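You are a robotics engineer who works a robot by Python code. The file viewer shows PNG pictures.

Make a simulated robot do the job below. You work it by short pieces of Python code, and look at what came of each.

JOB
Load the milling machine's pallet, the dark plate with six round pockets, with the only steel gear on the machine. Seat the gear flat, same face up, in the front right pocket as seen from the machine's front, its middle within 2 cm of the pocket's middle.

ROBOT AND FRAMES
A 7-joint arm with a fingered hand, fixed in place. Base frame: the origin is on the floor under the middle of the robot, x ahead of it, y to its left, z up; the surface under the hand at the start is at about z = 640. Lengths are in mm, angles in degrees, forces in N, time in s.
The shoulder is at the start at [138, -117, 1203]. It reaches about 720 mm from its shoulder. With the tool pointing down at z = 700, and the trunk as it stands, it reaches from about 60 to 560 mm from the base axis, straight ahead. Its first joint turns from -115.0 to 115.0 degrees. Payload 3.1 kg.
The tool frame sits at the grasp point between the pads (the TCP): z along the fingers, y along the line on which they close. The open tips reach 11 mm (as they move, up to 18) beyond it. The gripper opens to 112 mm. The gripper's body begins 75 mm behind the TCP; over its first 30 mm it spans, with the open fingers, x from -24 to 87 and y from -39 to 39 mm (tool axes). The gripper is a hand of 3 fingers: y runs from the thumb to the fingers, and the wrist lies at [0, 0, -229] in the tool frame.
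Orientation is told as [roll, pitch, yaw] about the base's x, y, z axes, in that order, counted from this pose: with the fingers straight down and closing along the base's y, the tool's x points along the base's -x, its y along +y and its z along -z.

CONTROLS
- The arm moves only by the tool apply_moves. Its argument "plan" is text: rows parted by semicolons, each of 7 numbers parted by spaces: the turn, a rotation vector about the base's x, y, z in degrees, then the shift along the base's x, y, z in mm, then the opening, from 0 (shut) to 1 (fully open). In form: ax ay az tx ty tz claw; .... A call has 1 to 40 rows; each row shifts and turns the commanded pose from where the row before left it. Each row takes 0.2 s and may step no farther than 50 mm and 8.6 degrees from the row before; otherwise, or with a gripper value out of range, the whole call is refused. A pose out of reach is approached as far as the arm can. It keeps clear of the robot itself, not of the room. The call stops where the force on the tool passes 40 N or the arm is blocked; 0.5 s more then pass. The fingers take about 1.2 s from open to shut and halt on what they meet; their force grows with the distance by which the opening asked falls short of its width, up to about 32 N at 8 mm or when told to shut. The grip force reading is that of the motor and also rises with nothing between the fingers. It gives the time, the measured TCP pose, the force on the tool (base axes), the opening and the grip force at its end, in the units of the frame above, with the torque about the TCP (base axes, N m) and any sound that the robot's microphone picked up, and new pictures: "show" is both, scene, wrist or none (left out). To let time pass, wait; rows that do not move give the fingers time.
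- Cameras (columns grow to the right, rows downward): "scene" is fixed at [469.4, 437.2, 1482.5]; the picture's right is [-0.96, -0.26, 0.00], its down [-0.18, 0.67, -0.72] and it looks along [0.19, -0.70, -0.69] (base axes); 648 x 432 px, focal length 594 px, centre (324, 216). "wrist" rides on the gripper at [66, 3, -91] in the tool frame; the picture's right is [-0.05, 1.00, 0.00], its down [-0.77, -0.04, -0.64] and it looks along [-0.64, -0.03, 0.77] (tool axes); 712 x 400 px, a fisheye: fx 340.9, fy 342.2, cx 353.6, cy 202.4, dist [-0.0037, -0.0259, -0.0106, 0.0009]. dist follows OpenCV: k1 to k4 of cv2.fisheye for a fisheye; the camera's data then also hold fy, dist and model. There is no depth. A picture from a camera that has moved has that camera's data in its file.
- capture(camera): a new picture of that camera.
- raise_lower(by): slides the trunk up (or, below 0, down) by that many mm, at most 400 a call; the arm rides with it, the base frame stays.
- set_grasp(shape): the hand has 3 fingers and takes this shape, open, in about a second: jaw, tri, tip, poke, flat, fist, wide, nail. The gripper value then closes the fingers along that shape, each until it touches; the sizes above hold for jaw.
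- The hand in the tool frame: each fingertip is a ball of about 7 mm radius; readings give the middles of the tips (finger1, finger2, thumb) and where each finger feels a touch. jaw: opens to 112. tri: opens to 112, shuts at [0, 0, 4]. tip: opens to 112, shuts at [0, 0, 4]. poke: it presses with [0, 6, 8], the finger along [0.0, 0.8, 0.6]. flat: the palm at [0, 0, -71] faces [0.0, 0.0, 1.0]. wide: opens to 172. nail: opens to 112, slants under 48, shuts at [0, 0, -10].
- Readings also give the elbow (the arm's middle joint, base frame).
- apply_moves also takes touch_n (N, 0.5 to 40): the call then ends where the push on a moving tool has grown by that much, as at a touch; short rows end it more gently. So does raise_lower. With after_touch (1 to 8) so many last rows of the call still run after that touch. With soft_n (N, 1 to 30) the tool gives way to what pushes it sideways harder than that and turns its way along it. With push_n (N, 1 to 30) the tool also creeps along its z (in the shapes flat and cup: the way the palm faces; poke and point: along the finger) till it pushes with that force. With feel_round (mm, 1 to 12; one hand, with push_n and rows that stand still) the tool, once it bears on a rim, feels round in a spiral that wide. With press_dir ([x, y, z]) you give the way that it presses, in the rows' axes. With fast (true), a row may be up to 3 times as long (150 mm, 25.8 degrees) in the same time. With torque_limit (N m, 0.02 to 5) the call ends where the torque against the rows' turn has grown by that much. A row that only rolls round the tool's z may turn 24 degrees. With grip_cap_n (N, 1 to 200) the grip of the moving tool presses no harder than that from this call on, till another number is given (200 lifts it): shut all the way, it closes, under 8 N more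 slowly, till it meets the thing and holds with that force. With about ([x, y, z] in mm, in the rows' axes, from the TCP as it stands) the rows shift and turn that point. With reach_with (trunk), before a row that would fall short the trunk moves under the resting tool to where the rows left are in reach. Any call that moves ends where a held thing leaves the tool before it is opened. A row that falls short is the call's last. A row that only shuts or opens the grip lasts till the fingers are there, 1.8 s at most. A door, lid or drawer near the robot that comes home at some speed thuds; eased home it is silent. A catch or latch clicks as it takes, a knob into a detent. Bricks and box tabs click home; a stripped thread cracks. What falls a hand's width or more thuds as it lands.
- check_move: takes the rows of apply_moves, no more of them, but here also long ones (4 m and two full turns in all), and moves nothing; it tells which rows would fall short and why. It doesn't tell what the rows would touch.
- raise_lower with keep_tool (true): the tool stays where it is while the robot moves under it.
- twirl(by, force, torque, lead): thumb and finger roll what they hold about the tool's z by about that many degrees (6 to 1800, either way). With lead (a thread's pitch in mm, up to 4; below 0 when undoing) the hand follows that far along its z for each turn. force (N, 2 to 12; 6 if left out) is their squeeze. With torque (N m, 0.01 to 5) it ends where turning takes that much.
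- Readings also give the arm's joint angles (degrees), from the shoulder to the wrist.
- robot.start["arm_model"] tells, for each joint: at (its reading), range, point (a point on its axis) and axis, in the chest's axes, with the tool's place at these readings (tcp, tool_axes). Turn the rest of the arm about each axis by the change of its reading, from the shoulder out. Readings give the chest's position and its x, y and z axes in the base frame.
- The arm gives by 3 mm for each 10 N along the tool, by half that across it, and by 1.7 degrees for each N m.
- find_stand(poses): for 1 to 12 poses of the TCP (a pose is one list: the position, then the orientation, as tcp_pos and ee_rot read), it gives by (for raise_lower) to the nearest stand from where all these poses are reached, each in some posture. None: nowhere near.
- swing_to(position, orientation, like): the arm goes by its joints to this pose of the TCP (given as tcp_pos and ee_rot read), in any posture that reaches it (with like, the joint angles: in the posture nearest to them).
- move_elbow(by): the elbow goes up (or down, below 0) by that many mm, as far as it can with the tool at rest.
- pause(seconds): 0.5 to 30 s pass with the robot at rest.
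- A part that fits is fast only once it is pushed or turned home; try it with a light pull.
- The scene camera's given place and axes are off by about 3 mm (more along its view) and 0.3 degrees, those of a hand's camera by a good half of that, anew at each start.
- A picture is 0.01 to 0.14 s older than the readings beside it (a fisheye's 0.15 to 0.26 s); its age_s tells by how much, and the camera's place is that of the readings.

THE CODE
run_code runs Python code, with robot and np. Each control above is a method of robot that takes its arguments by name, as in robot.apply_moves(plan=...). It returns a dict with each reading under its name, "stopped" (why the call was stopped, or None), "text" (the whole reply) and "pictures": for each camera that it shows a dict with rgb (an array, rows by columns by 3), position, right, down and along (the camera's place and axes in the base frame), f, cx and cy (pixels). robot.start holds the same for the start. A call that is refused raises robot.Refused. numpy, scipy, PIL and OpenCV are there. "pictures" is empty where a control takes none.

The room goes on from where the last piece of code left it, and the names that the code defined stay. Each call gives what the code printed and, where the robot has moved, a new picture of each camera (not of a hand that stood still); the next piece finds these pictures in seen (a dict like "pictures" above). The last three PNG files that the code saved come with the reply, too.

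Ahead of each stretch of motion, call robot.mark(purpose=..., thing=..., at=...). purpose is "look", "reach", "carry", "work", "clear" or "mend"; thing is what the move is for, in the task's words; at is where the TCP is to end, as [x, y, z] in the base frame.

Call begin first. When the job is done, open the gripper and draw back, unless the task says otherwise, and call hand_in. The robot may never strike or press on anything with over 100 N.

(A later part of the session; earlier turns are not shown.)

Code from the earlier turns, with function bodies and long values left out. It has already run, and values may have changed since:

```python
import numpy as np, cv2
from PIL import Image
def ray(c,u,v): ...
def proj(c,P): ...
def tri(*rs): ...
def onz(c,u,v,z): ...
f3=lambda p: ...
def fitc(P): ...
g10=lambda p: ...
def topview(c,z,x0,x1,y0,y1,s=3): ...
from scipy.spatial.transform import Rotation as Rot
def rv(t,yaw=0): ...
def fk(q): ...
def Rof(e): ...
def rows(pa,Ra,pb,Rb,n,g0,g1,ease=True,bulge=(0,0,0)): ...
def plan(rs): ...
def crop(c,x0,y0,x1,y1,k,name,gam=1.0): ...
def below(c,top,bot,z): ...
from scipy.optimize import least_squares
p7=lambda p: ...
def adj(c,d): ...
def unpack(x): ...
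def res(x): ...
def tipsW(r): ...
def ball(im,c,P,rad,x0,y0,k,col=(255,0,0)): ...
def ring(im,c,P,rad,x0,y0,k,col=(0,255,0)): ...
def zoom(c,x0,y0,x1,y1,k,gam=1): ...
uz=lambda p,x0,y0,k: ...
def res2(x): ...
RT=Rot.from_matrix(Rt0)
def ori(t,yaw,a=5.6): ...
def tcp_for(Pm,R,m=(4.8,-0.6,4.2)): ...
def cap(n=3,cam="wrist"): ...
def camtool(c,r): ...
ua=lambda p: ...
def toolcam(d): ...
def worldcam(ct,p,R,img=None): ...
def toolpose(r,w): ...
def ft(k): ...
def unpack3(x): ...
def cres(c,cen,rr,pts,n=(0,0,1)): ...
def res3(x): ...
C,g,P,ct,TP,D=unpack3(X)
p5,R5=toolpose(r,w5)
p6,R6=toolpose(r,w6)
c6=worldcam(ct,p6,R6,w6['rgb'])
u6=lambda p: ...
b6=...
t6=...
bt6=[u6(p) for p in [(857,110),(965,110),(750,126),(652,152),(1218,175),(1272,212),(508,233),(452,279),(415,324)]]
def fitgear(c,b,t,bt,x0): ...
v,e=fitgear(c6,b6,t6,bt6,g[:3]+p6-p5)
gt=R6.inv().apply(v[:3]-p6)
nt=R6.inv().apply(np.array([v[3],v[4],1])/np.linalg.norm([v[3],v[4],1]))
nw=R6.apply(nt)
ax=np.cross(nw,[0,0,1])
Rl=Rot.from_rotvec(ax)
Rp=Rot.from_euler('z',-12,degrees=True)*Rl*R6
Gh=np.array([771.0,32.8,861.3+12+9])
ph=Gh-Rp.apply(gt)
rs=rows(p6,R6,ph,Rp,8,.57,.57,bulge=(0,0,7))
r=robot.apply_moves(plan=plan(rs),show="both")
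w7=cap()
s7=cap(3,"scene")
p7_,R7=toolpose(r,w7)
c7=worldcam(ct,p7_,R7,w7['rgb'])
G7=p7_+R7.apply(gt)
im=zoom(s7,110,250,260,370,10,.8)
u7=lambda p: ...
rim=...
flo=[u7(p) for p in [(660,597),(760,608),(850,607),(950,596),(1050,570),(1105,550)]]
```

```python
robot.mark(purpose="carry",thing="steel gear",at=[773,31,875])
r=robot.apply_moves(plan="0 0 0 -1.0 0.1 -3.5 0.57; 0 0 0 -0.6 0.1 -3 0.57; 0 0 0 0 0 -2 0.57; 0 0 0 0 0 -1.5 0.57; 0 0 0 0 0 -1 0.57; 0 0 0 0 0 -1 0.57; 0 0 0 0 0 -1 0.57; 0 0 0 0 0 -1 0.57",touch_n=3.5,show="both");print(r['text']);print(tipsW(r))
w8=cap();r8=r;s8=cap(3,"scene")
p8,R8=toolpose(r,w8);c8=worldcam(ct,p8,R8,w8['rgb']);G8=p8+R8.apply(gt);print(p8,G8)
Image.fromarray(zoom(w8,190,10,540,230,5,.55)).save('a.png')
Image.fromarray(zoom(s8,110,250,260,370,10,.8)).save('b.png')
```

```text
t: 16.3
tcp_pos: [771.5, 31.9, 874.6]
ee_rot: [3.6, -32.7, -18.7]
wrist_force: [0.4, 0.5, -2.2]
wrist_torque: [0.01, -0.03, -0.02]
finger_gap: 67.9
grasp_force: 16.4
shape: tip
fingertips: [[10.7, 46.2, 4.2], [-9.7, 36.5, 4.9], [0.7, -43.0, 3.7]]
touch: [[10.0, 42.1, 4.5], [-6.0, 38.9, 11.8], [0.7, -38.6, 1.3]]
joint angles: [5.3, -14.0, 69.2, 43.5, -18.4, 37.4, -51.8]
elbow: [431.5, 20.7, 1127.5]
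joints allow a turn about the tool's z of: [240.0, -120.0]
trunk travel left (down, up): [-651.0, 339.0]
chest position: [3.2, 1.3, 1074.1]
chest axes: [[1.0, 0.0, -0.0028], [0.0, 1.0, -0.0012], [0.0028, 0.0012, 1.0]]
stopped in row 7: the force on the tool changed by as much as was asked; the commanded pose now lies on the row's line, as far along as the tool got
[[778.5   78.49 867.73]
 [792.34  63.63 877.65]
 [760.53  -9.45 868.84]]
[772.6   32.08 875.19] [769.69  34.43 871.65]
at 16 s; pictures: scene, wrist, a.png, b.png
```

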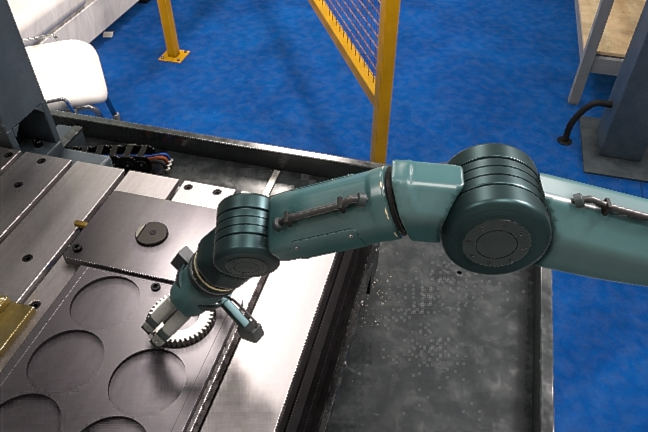

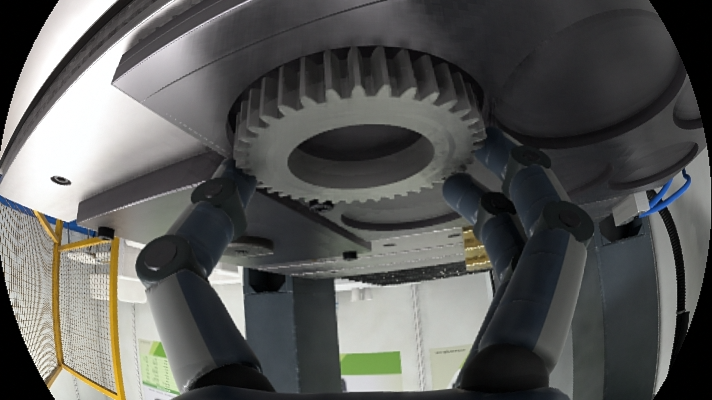

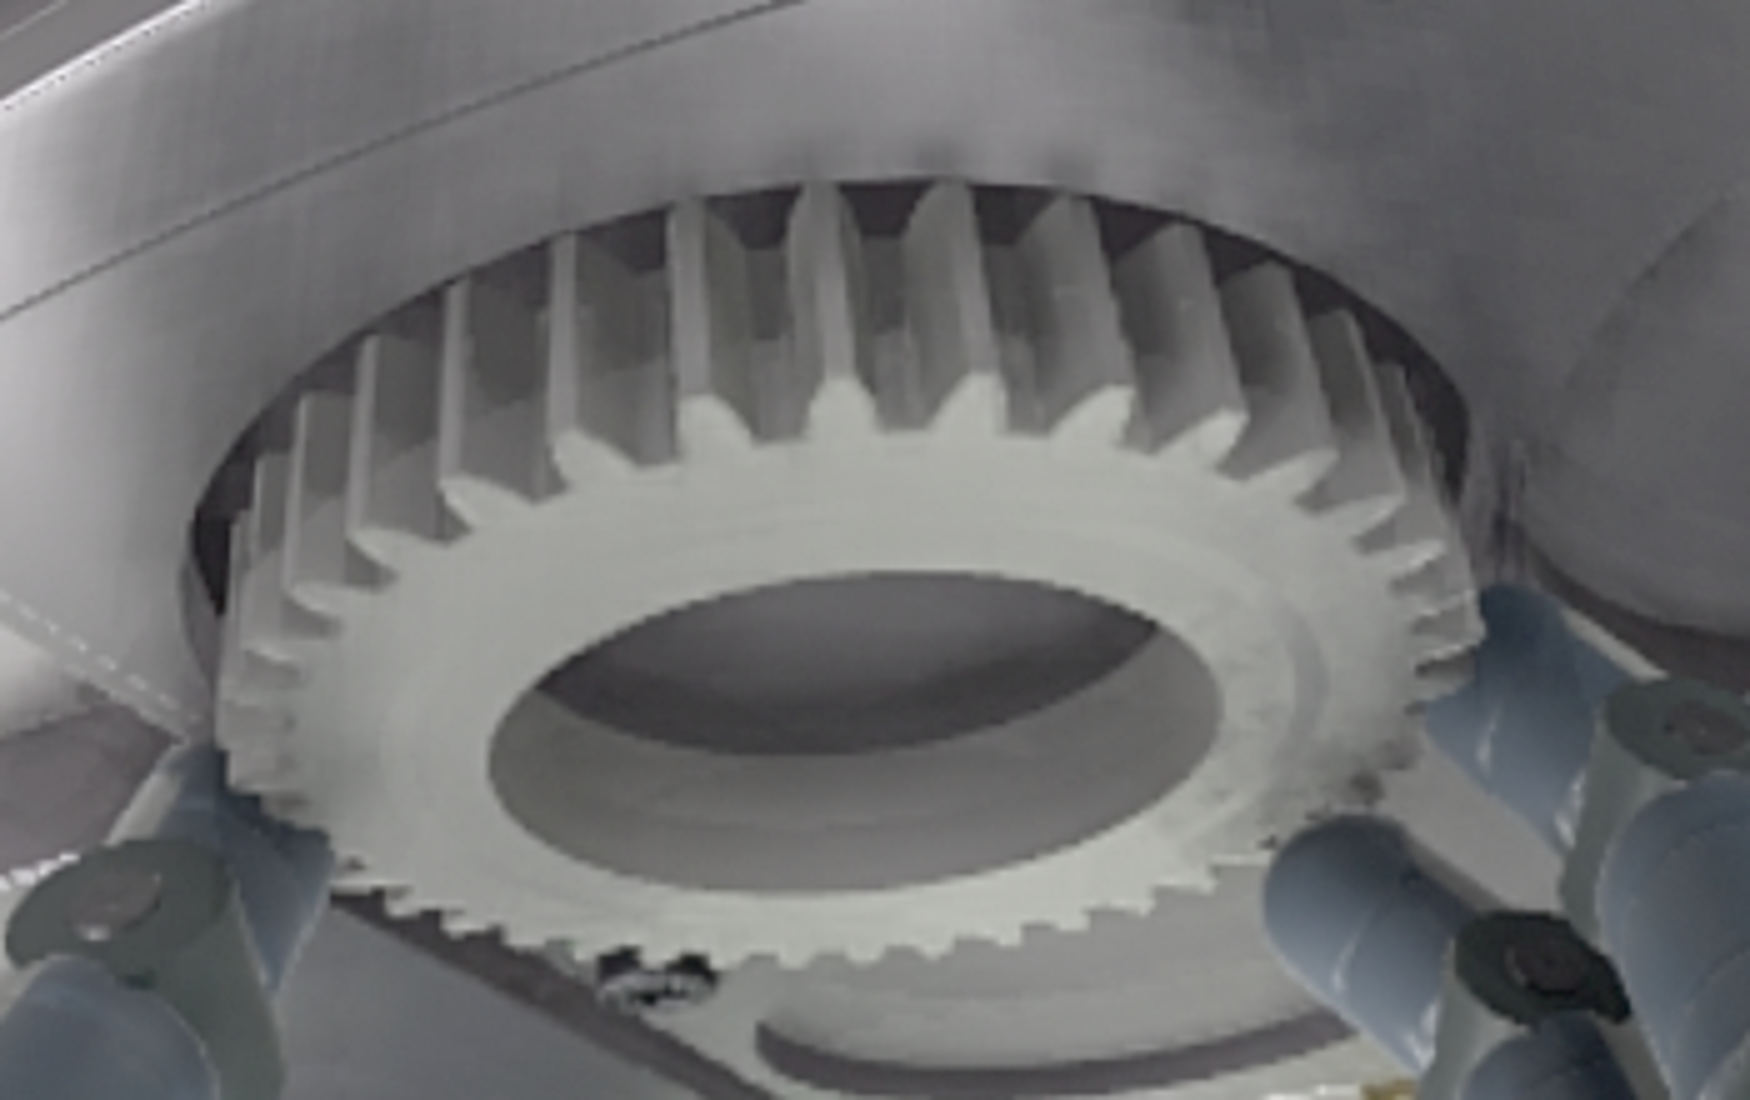

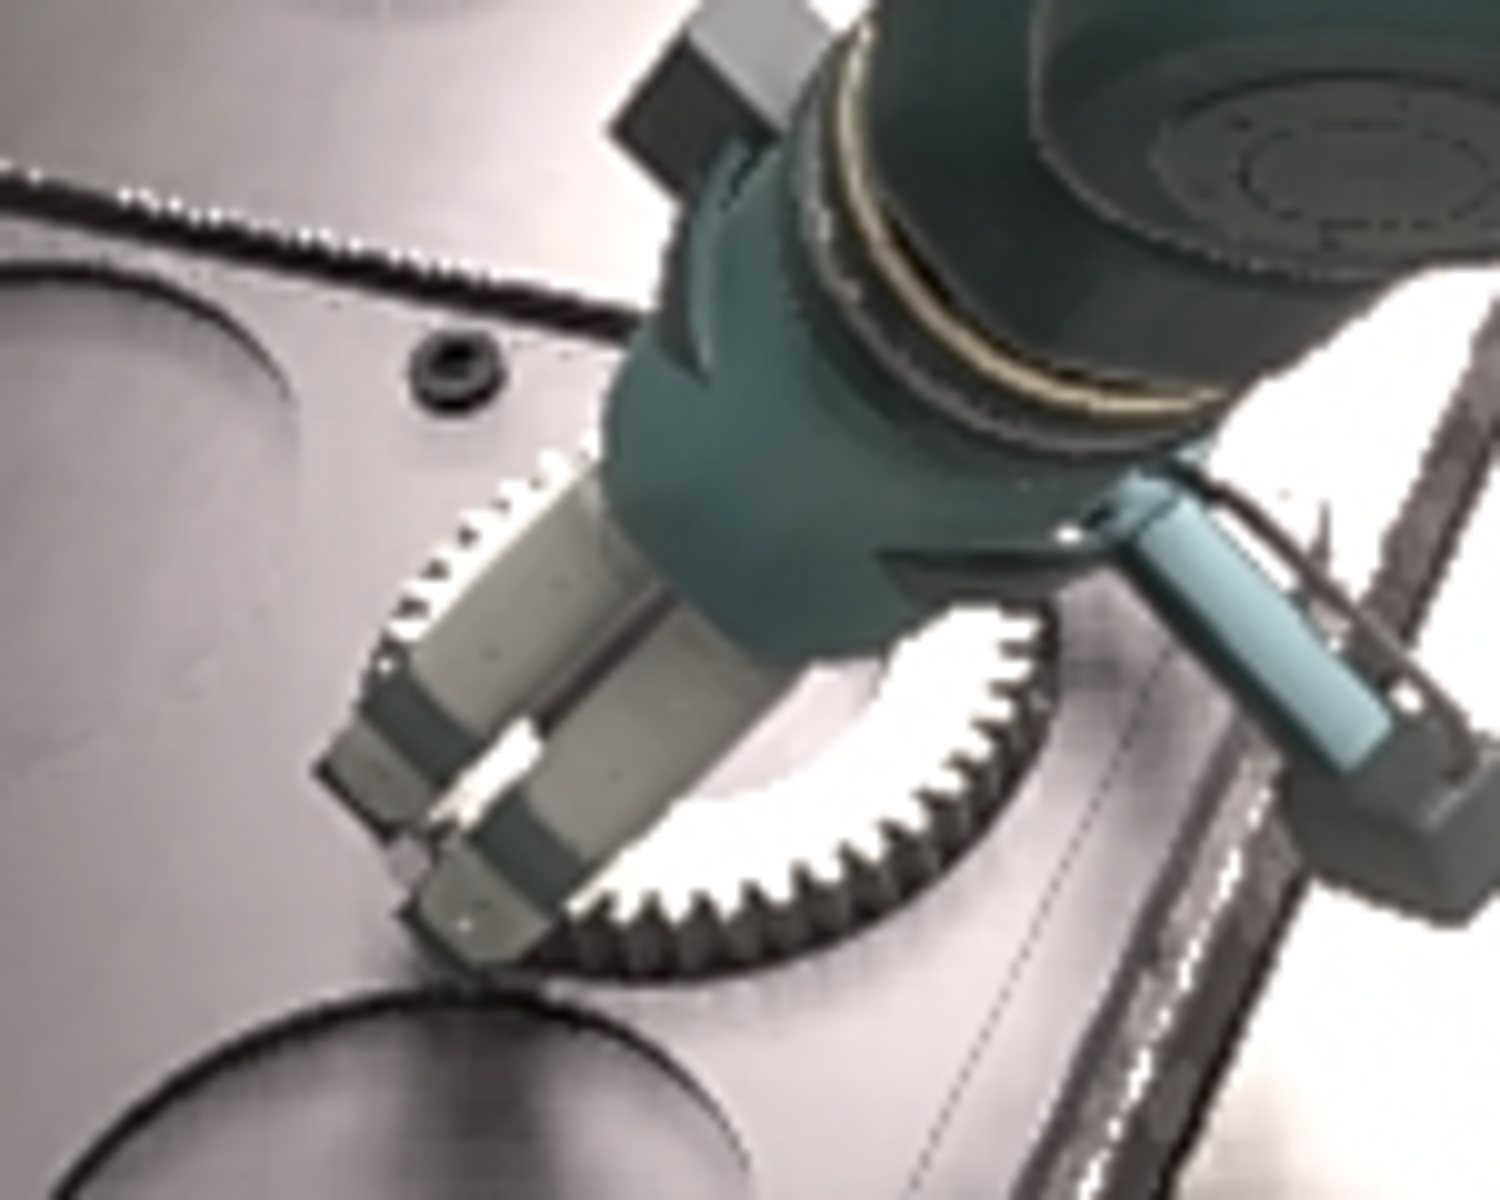

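```python
end=np.array([680,15,955.])
rs=[[0,0,0,0,0,0,.64],[0,0,0,0,0,0,.70],[0,0,0,0,0,0,.76],[0,0,0,0,0,0.5,.82],[0,0,0,0,0,1.5,.85],[0,0,0,-2,0,8,.86],[0,0,0,-6,0,14,.88]]
rs+=rows(p8+[-8,0,24],R8,end,R8,4,.88,1,ease=False,bulge=(5,0,6))
print(robot.check_move(plan=plan(rs))['text'])
robot.mark(purpose="clear",thing="steel gear",at=end.tolist())
r=robot.apply_moves(plan=plan(rs),show="both");print(r['text'])
w9=cap();r9=r;s9=cap(3,"scene")
p9,R9=toolpose(r,w9);c9=worldcam(ct,p9,R9,w9['rgb'])
Image.fromarray(zoom(w9,270,30,490,190,8,.6)).save('a.png')
Image.fromarray(zoom(s9,110,250,260,370,10,.8)).save('b.png')
```

```text
every row is in reach
fingertips at the last pose, as now bent (base frame): [[687.0, 60.0, 949.0], [701.0, 46.0, 958.0], [669.0, -28.0, 950.0]]
t: 20.0
tcp_pos: [679.0, 14.7, 955.8]
ee_rot: [3.6, -32.8, -18.7]
wrist_force: [0.3, 0.3, 0.7]
wrist_torque: [-0.03, 0.01, -0.01]
finger_gap: 110.9
grasp_force: 0.1
shape: tip
fingertips: [[10.3, 61.9, 4.2], [-10.4, 62.3, 3.3], [-0.3, -63.4, 3.5]]
joint angles: [16.8, -29.2, 35.2, 88.6, -28.1, 28.4, -38.3]
elbow: [352.4, -6.1, 1247.0]
joints allow a turn about the tool's z of: [250.0, -130.0]
trunk travel left (down, up): [-651.0, 339.0]
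chest position: [2.6, 0.2, 1073.6]
chest axes: [[1.0, 0.0, -0.0017], [0.0, 1.0, -0.0008], [0.0017, 0.0008, 1.0]]
at 20 s; pictures: scene, wrist, a.png, b.png
```

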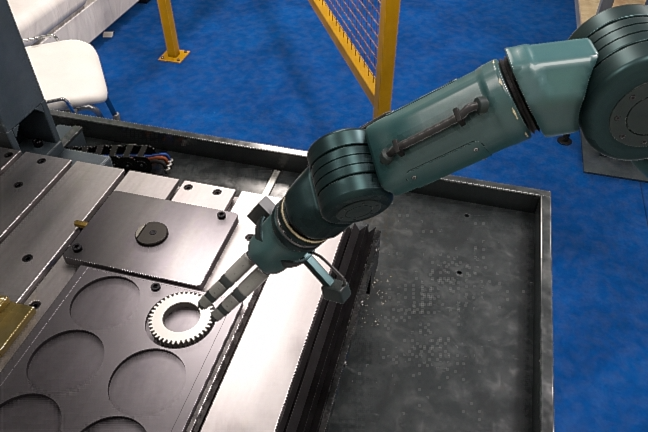

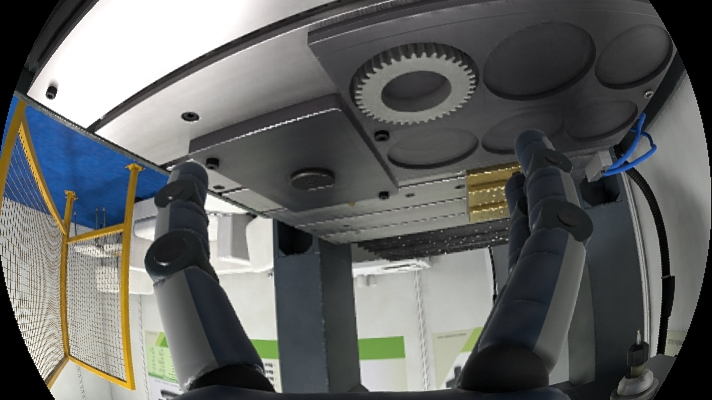

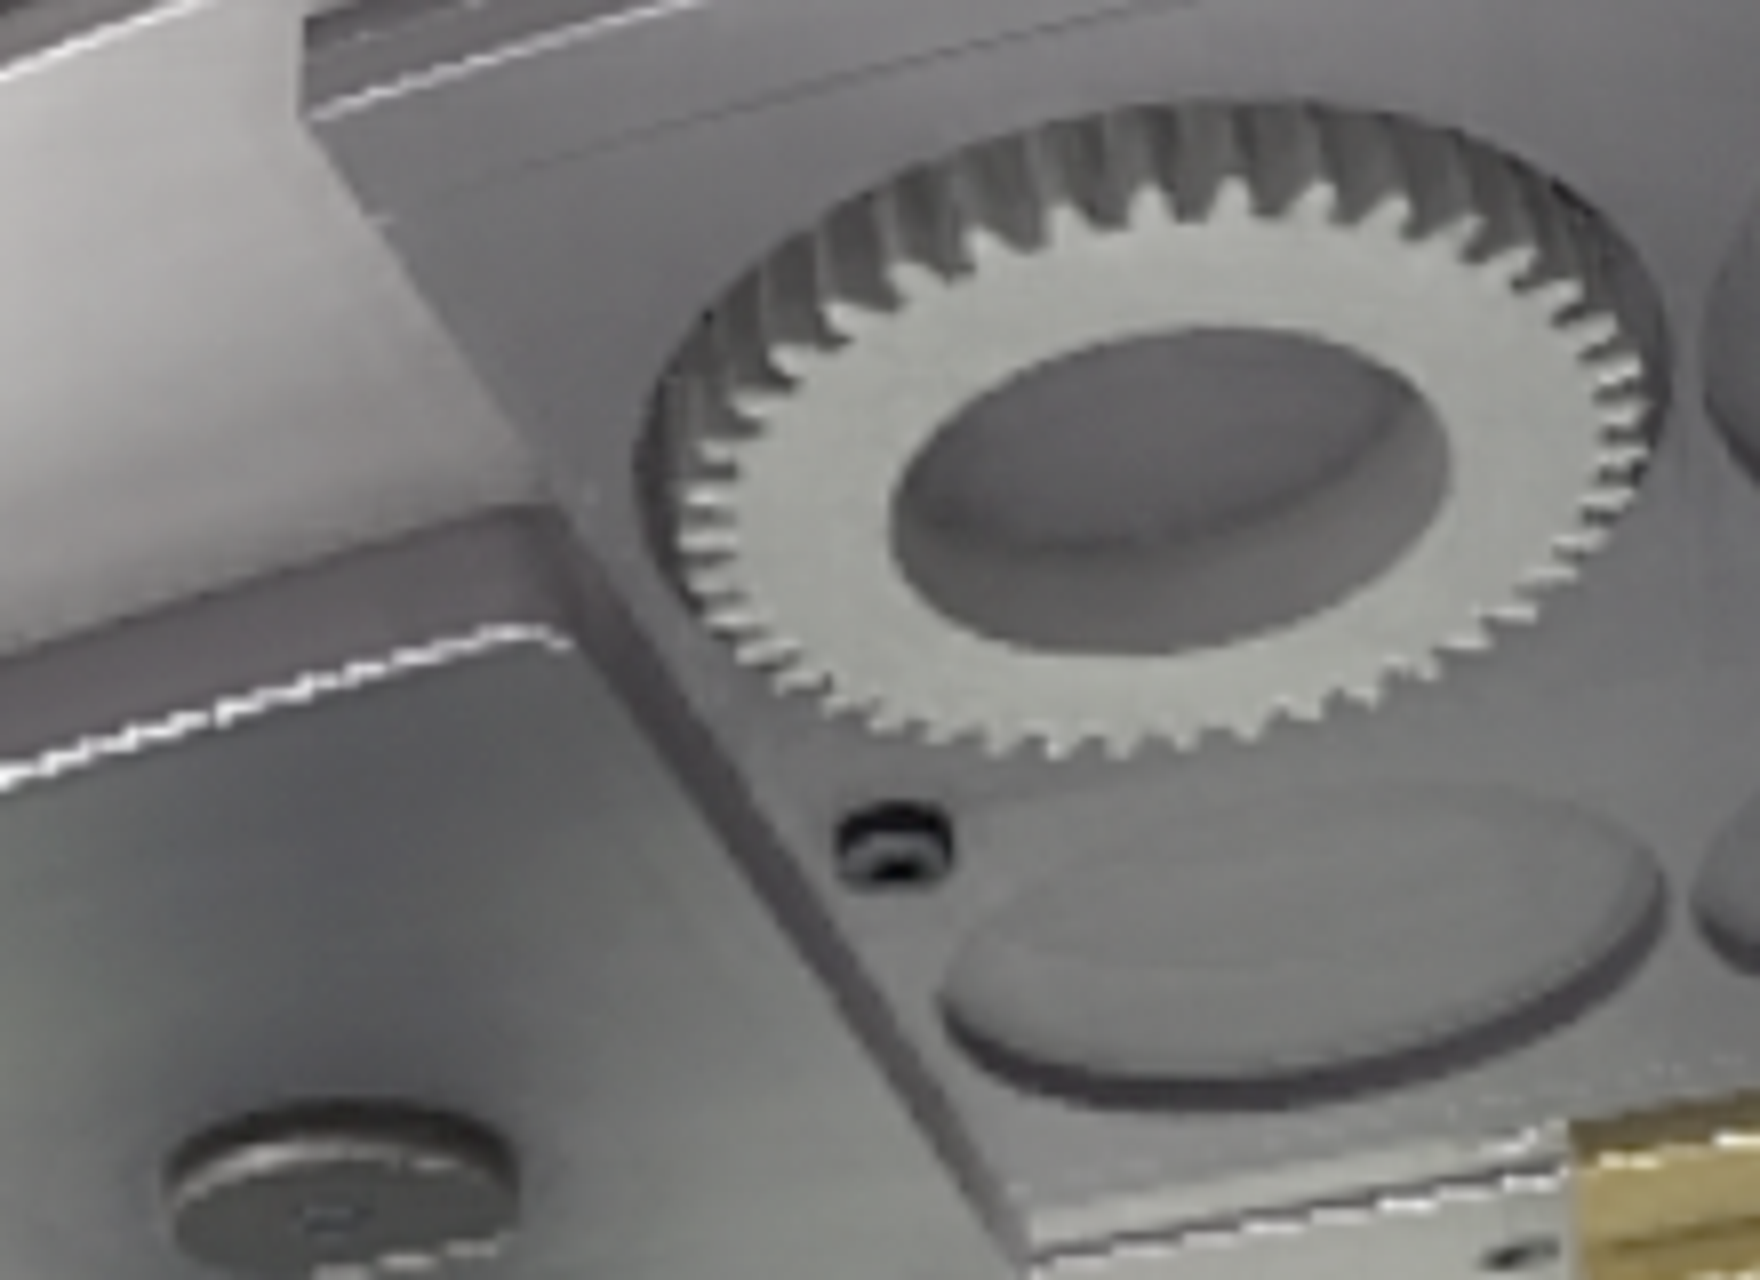

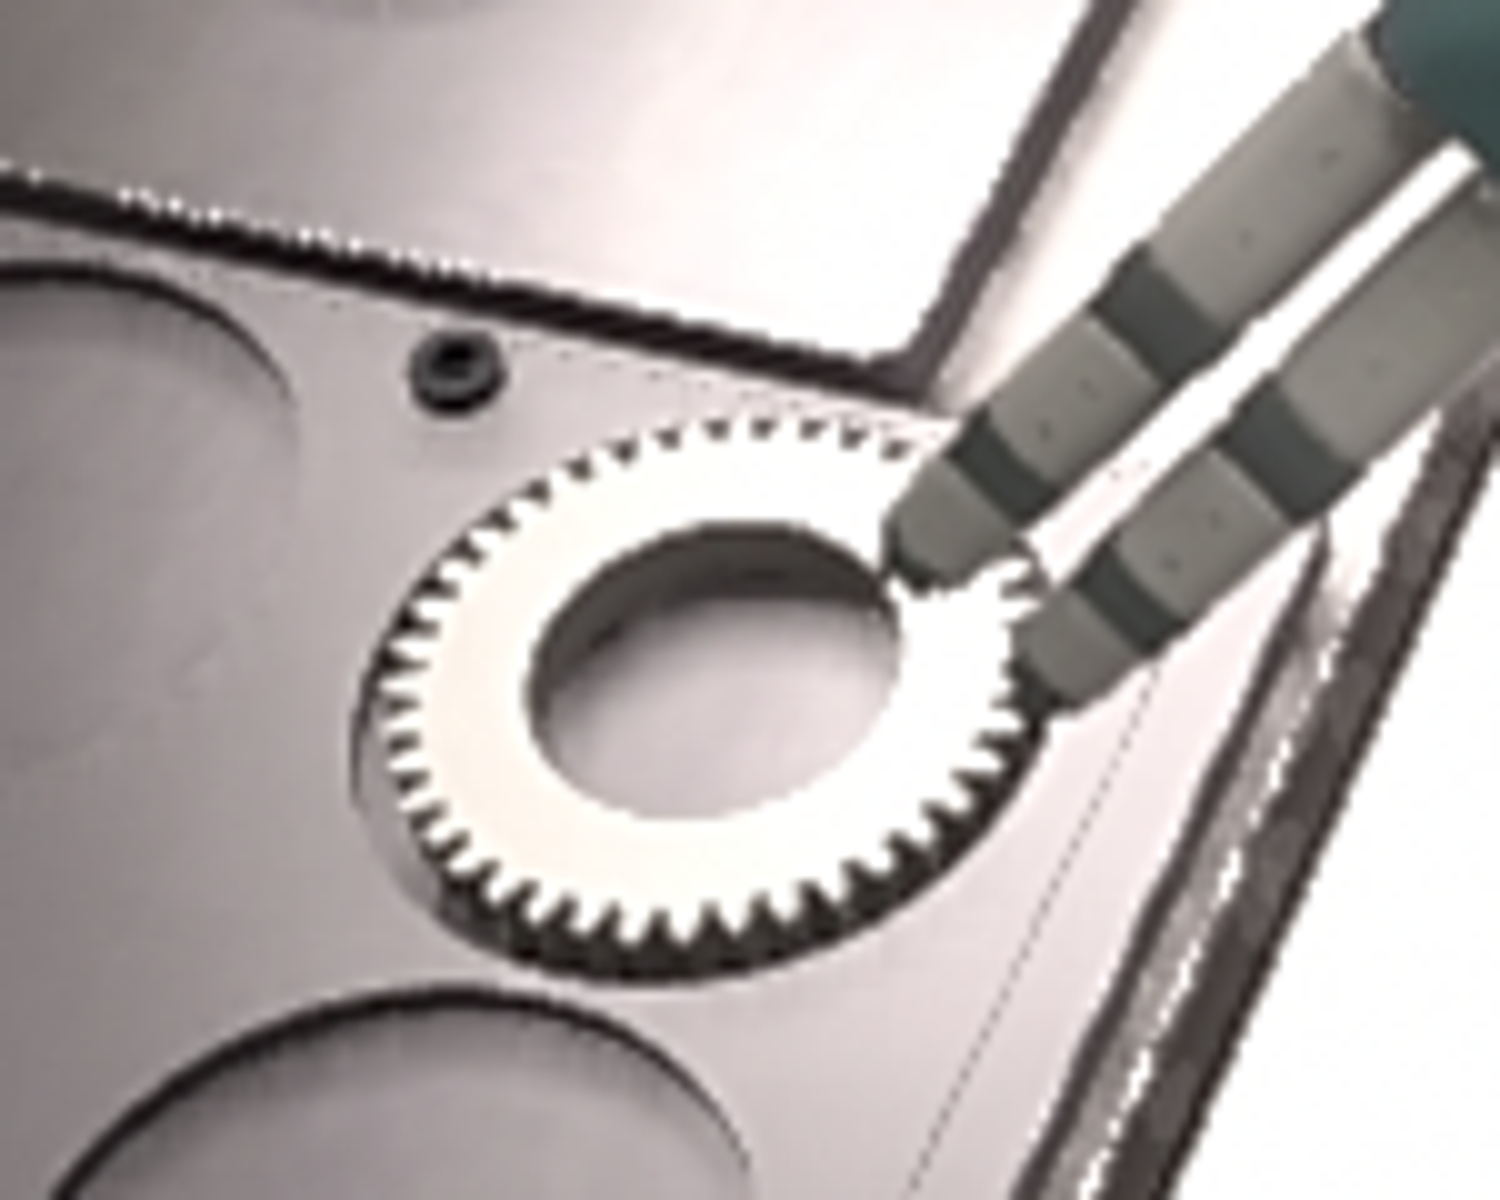

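```python
u9=lambda p:uz(p,270,30,8)
b9=[u9(p) for p in [(888,530),(910,465),(990,395),(1110,345),(1240,325),(1360,350),(1435,410),(1451,465),(1420,540),(1330,608),(1220,648),(1120,656),(1000,640),(920,595)]]
t9=[u9(p) for p in [(1235,176),(1147,184),(1060,203),(978,228),(897,262),(826,303),(770,350),(730,398),(697,445),(680,495),(678,540),(1325,180),(1402,196),(1477,214),(1533,247),(1582,283),(1617,320),(1643,365),(1650,410),(1058,760),(1120,760),(1185,752),(1250,742),(1375,704),(1535,615)]]
rim9=[u9(p) for p in [(633,470),(650,400),(710,315),(830,215),(970,145),(1110,108),(1260,98),(1400,113),(1540,170),(1630,250),(1673,360),(1660,430),(650,545),(690,605)]]
v,e=fitgear(c9,b9,t9,[],[770,33,868]);so=least_squares(lambda q:cres(c9,q,44.6,rim9),g[5:8],loss='soft_l1')
print('gear top',v[:3],'tilt deg',np.degrees(v[3:5]),e,'pocket rim',so.x,'offset',v[:3]-so.x)
```

```text
gear top [767.05  33.32 867.42] tilt deg [0.14 0.2 ] 0.6603052905255435 pocket rim [768.35  33.29 861.55] offset [-1.3   0.03  5.87]
at 20 s; pictures: none, as the robot has not moved
```

Request:
hand_in()

```text
Handed in.
```

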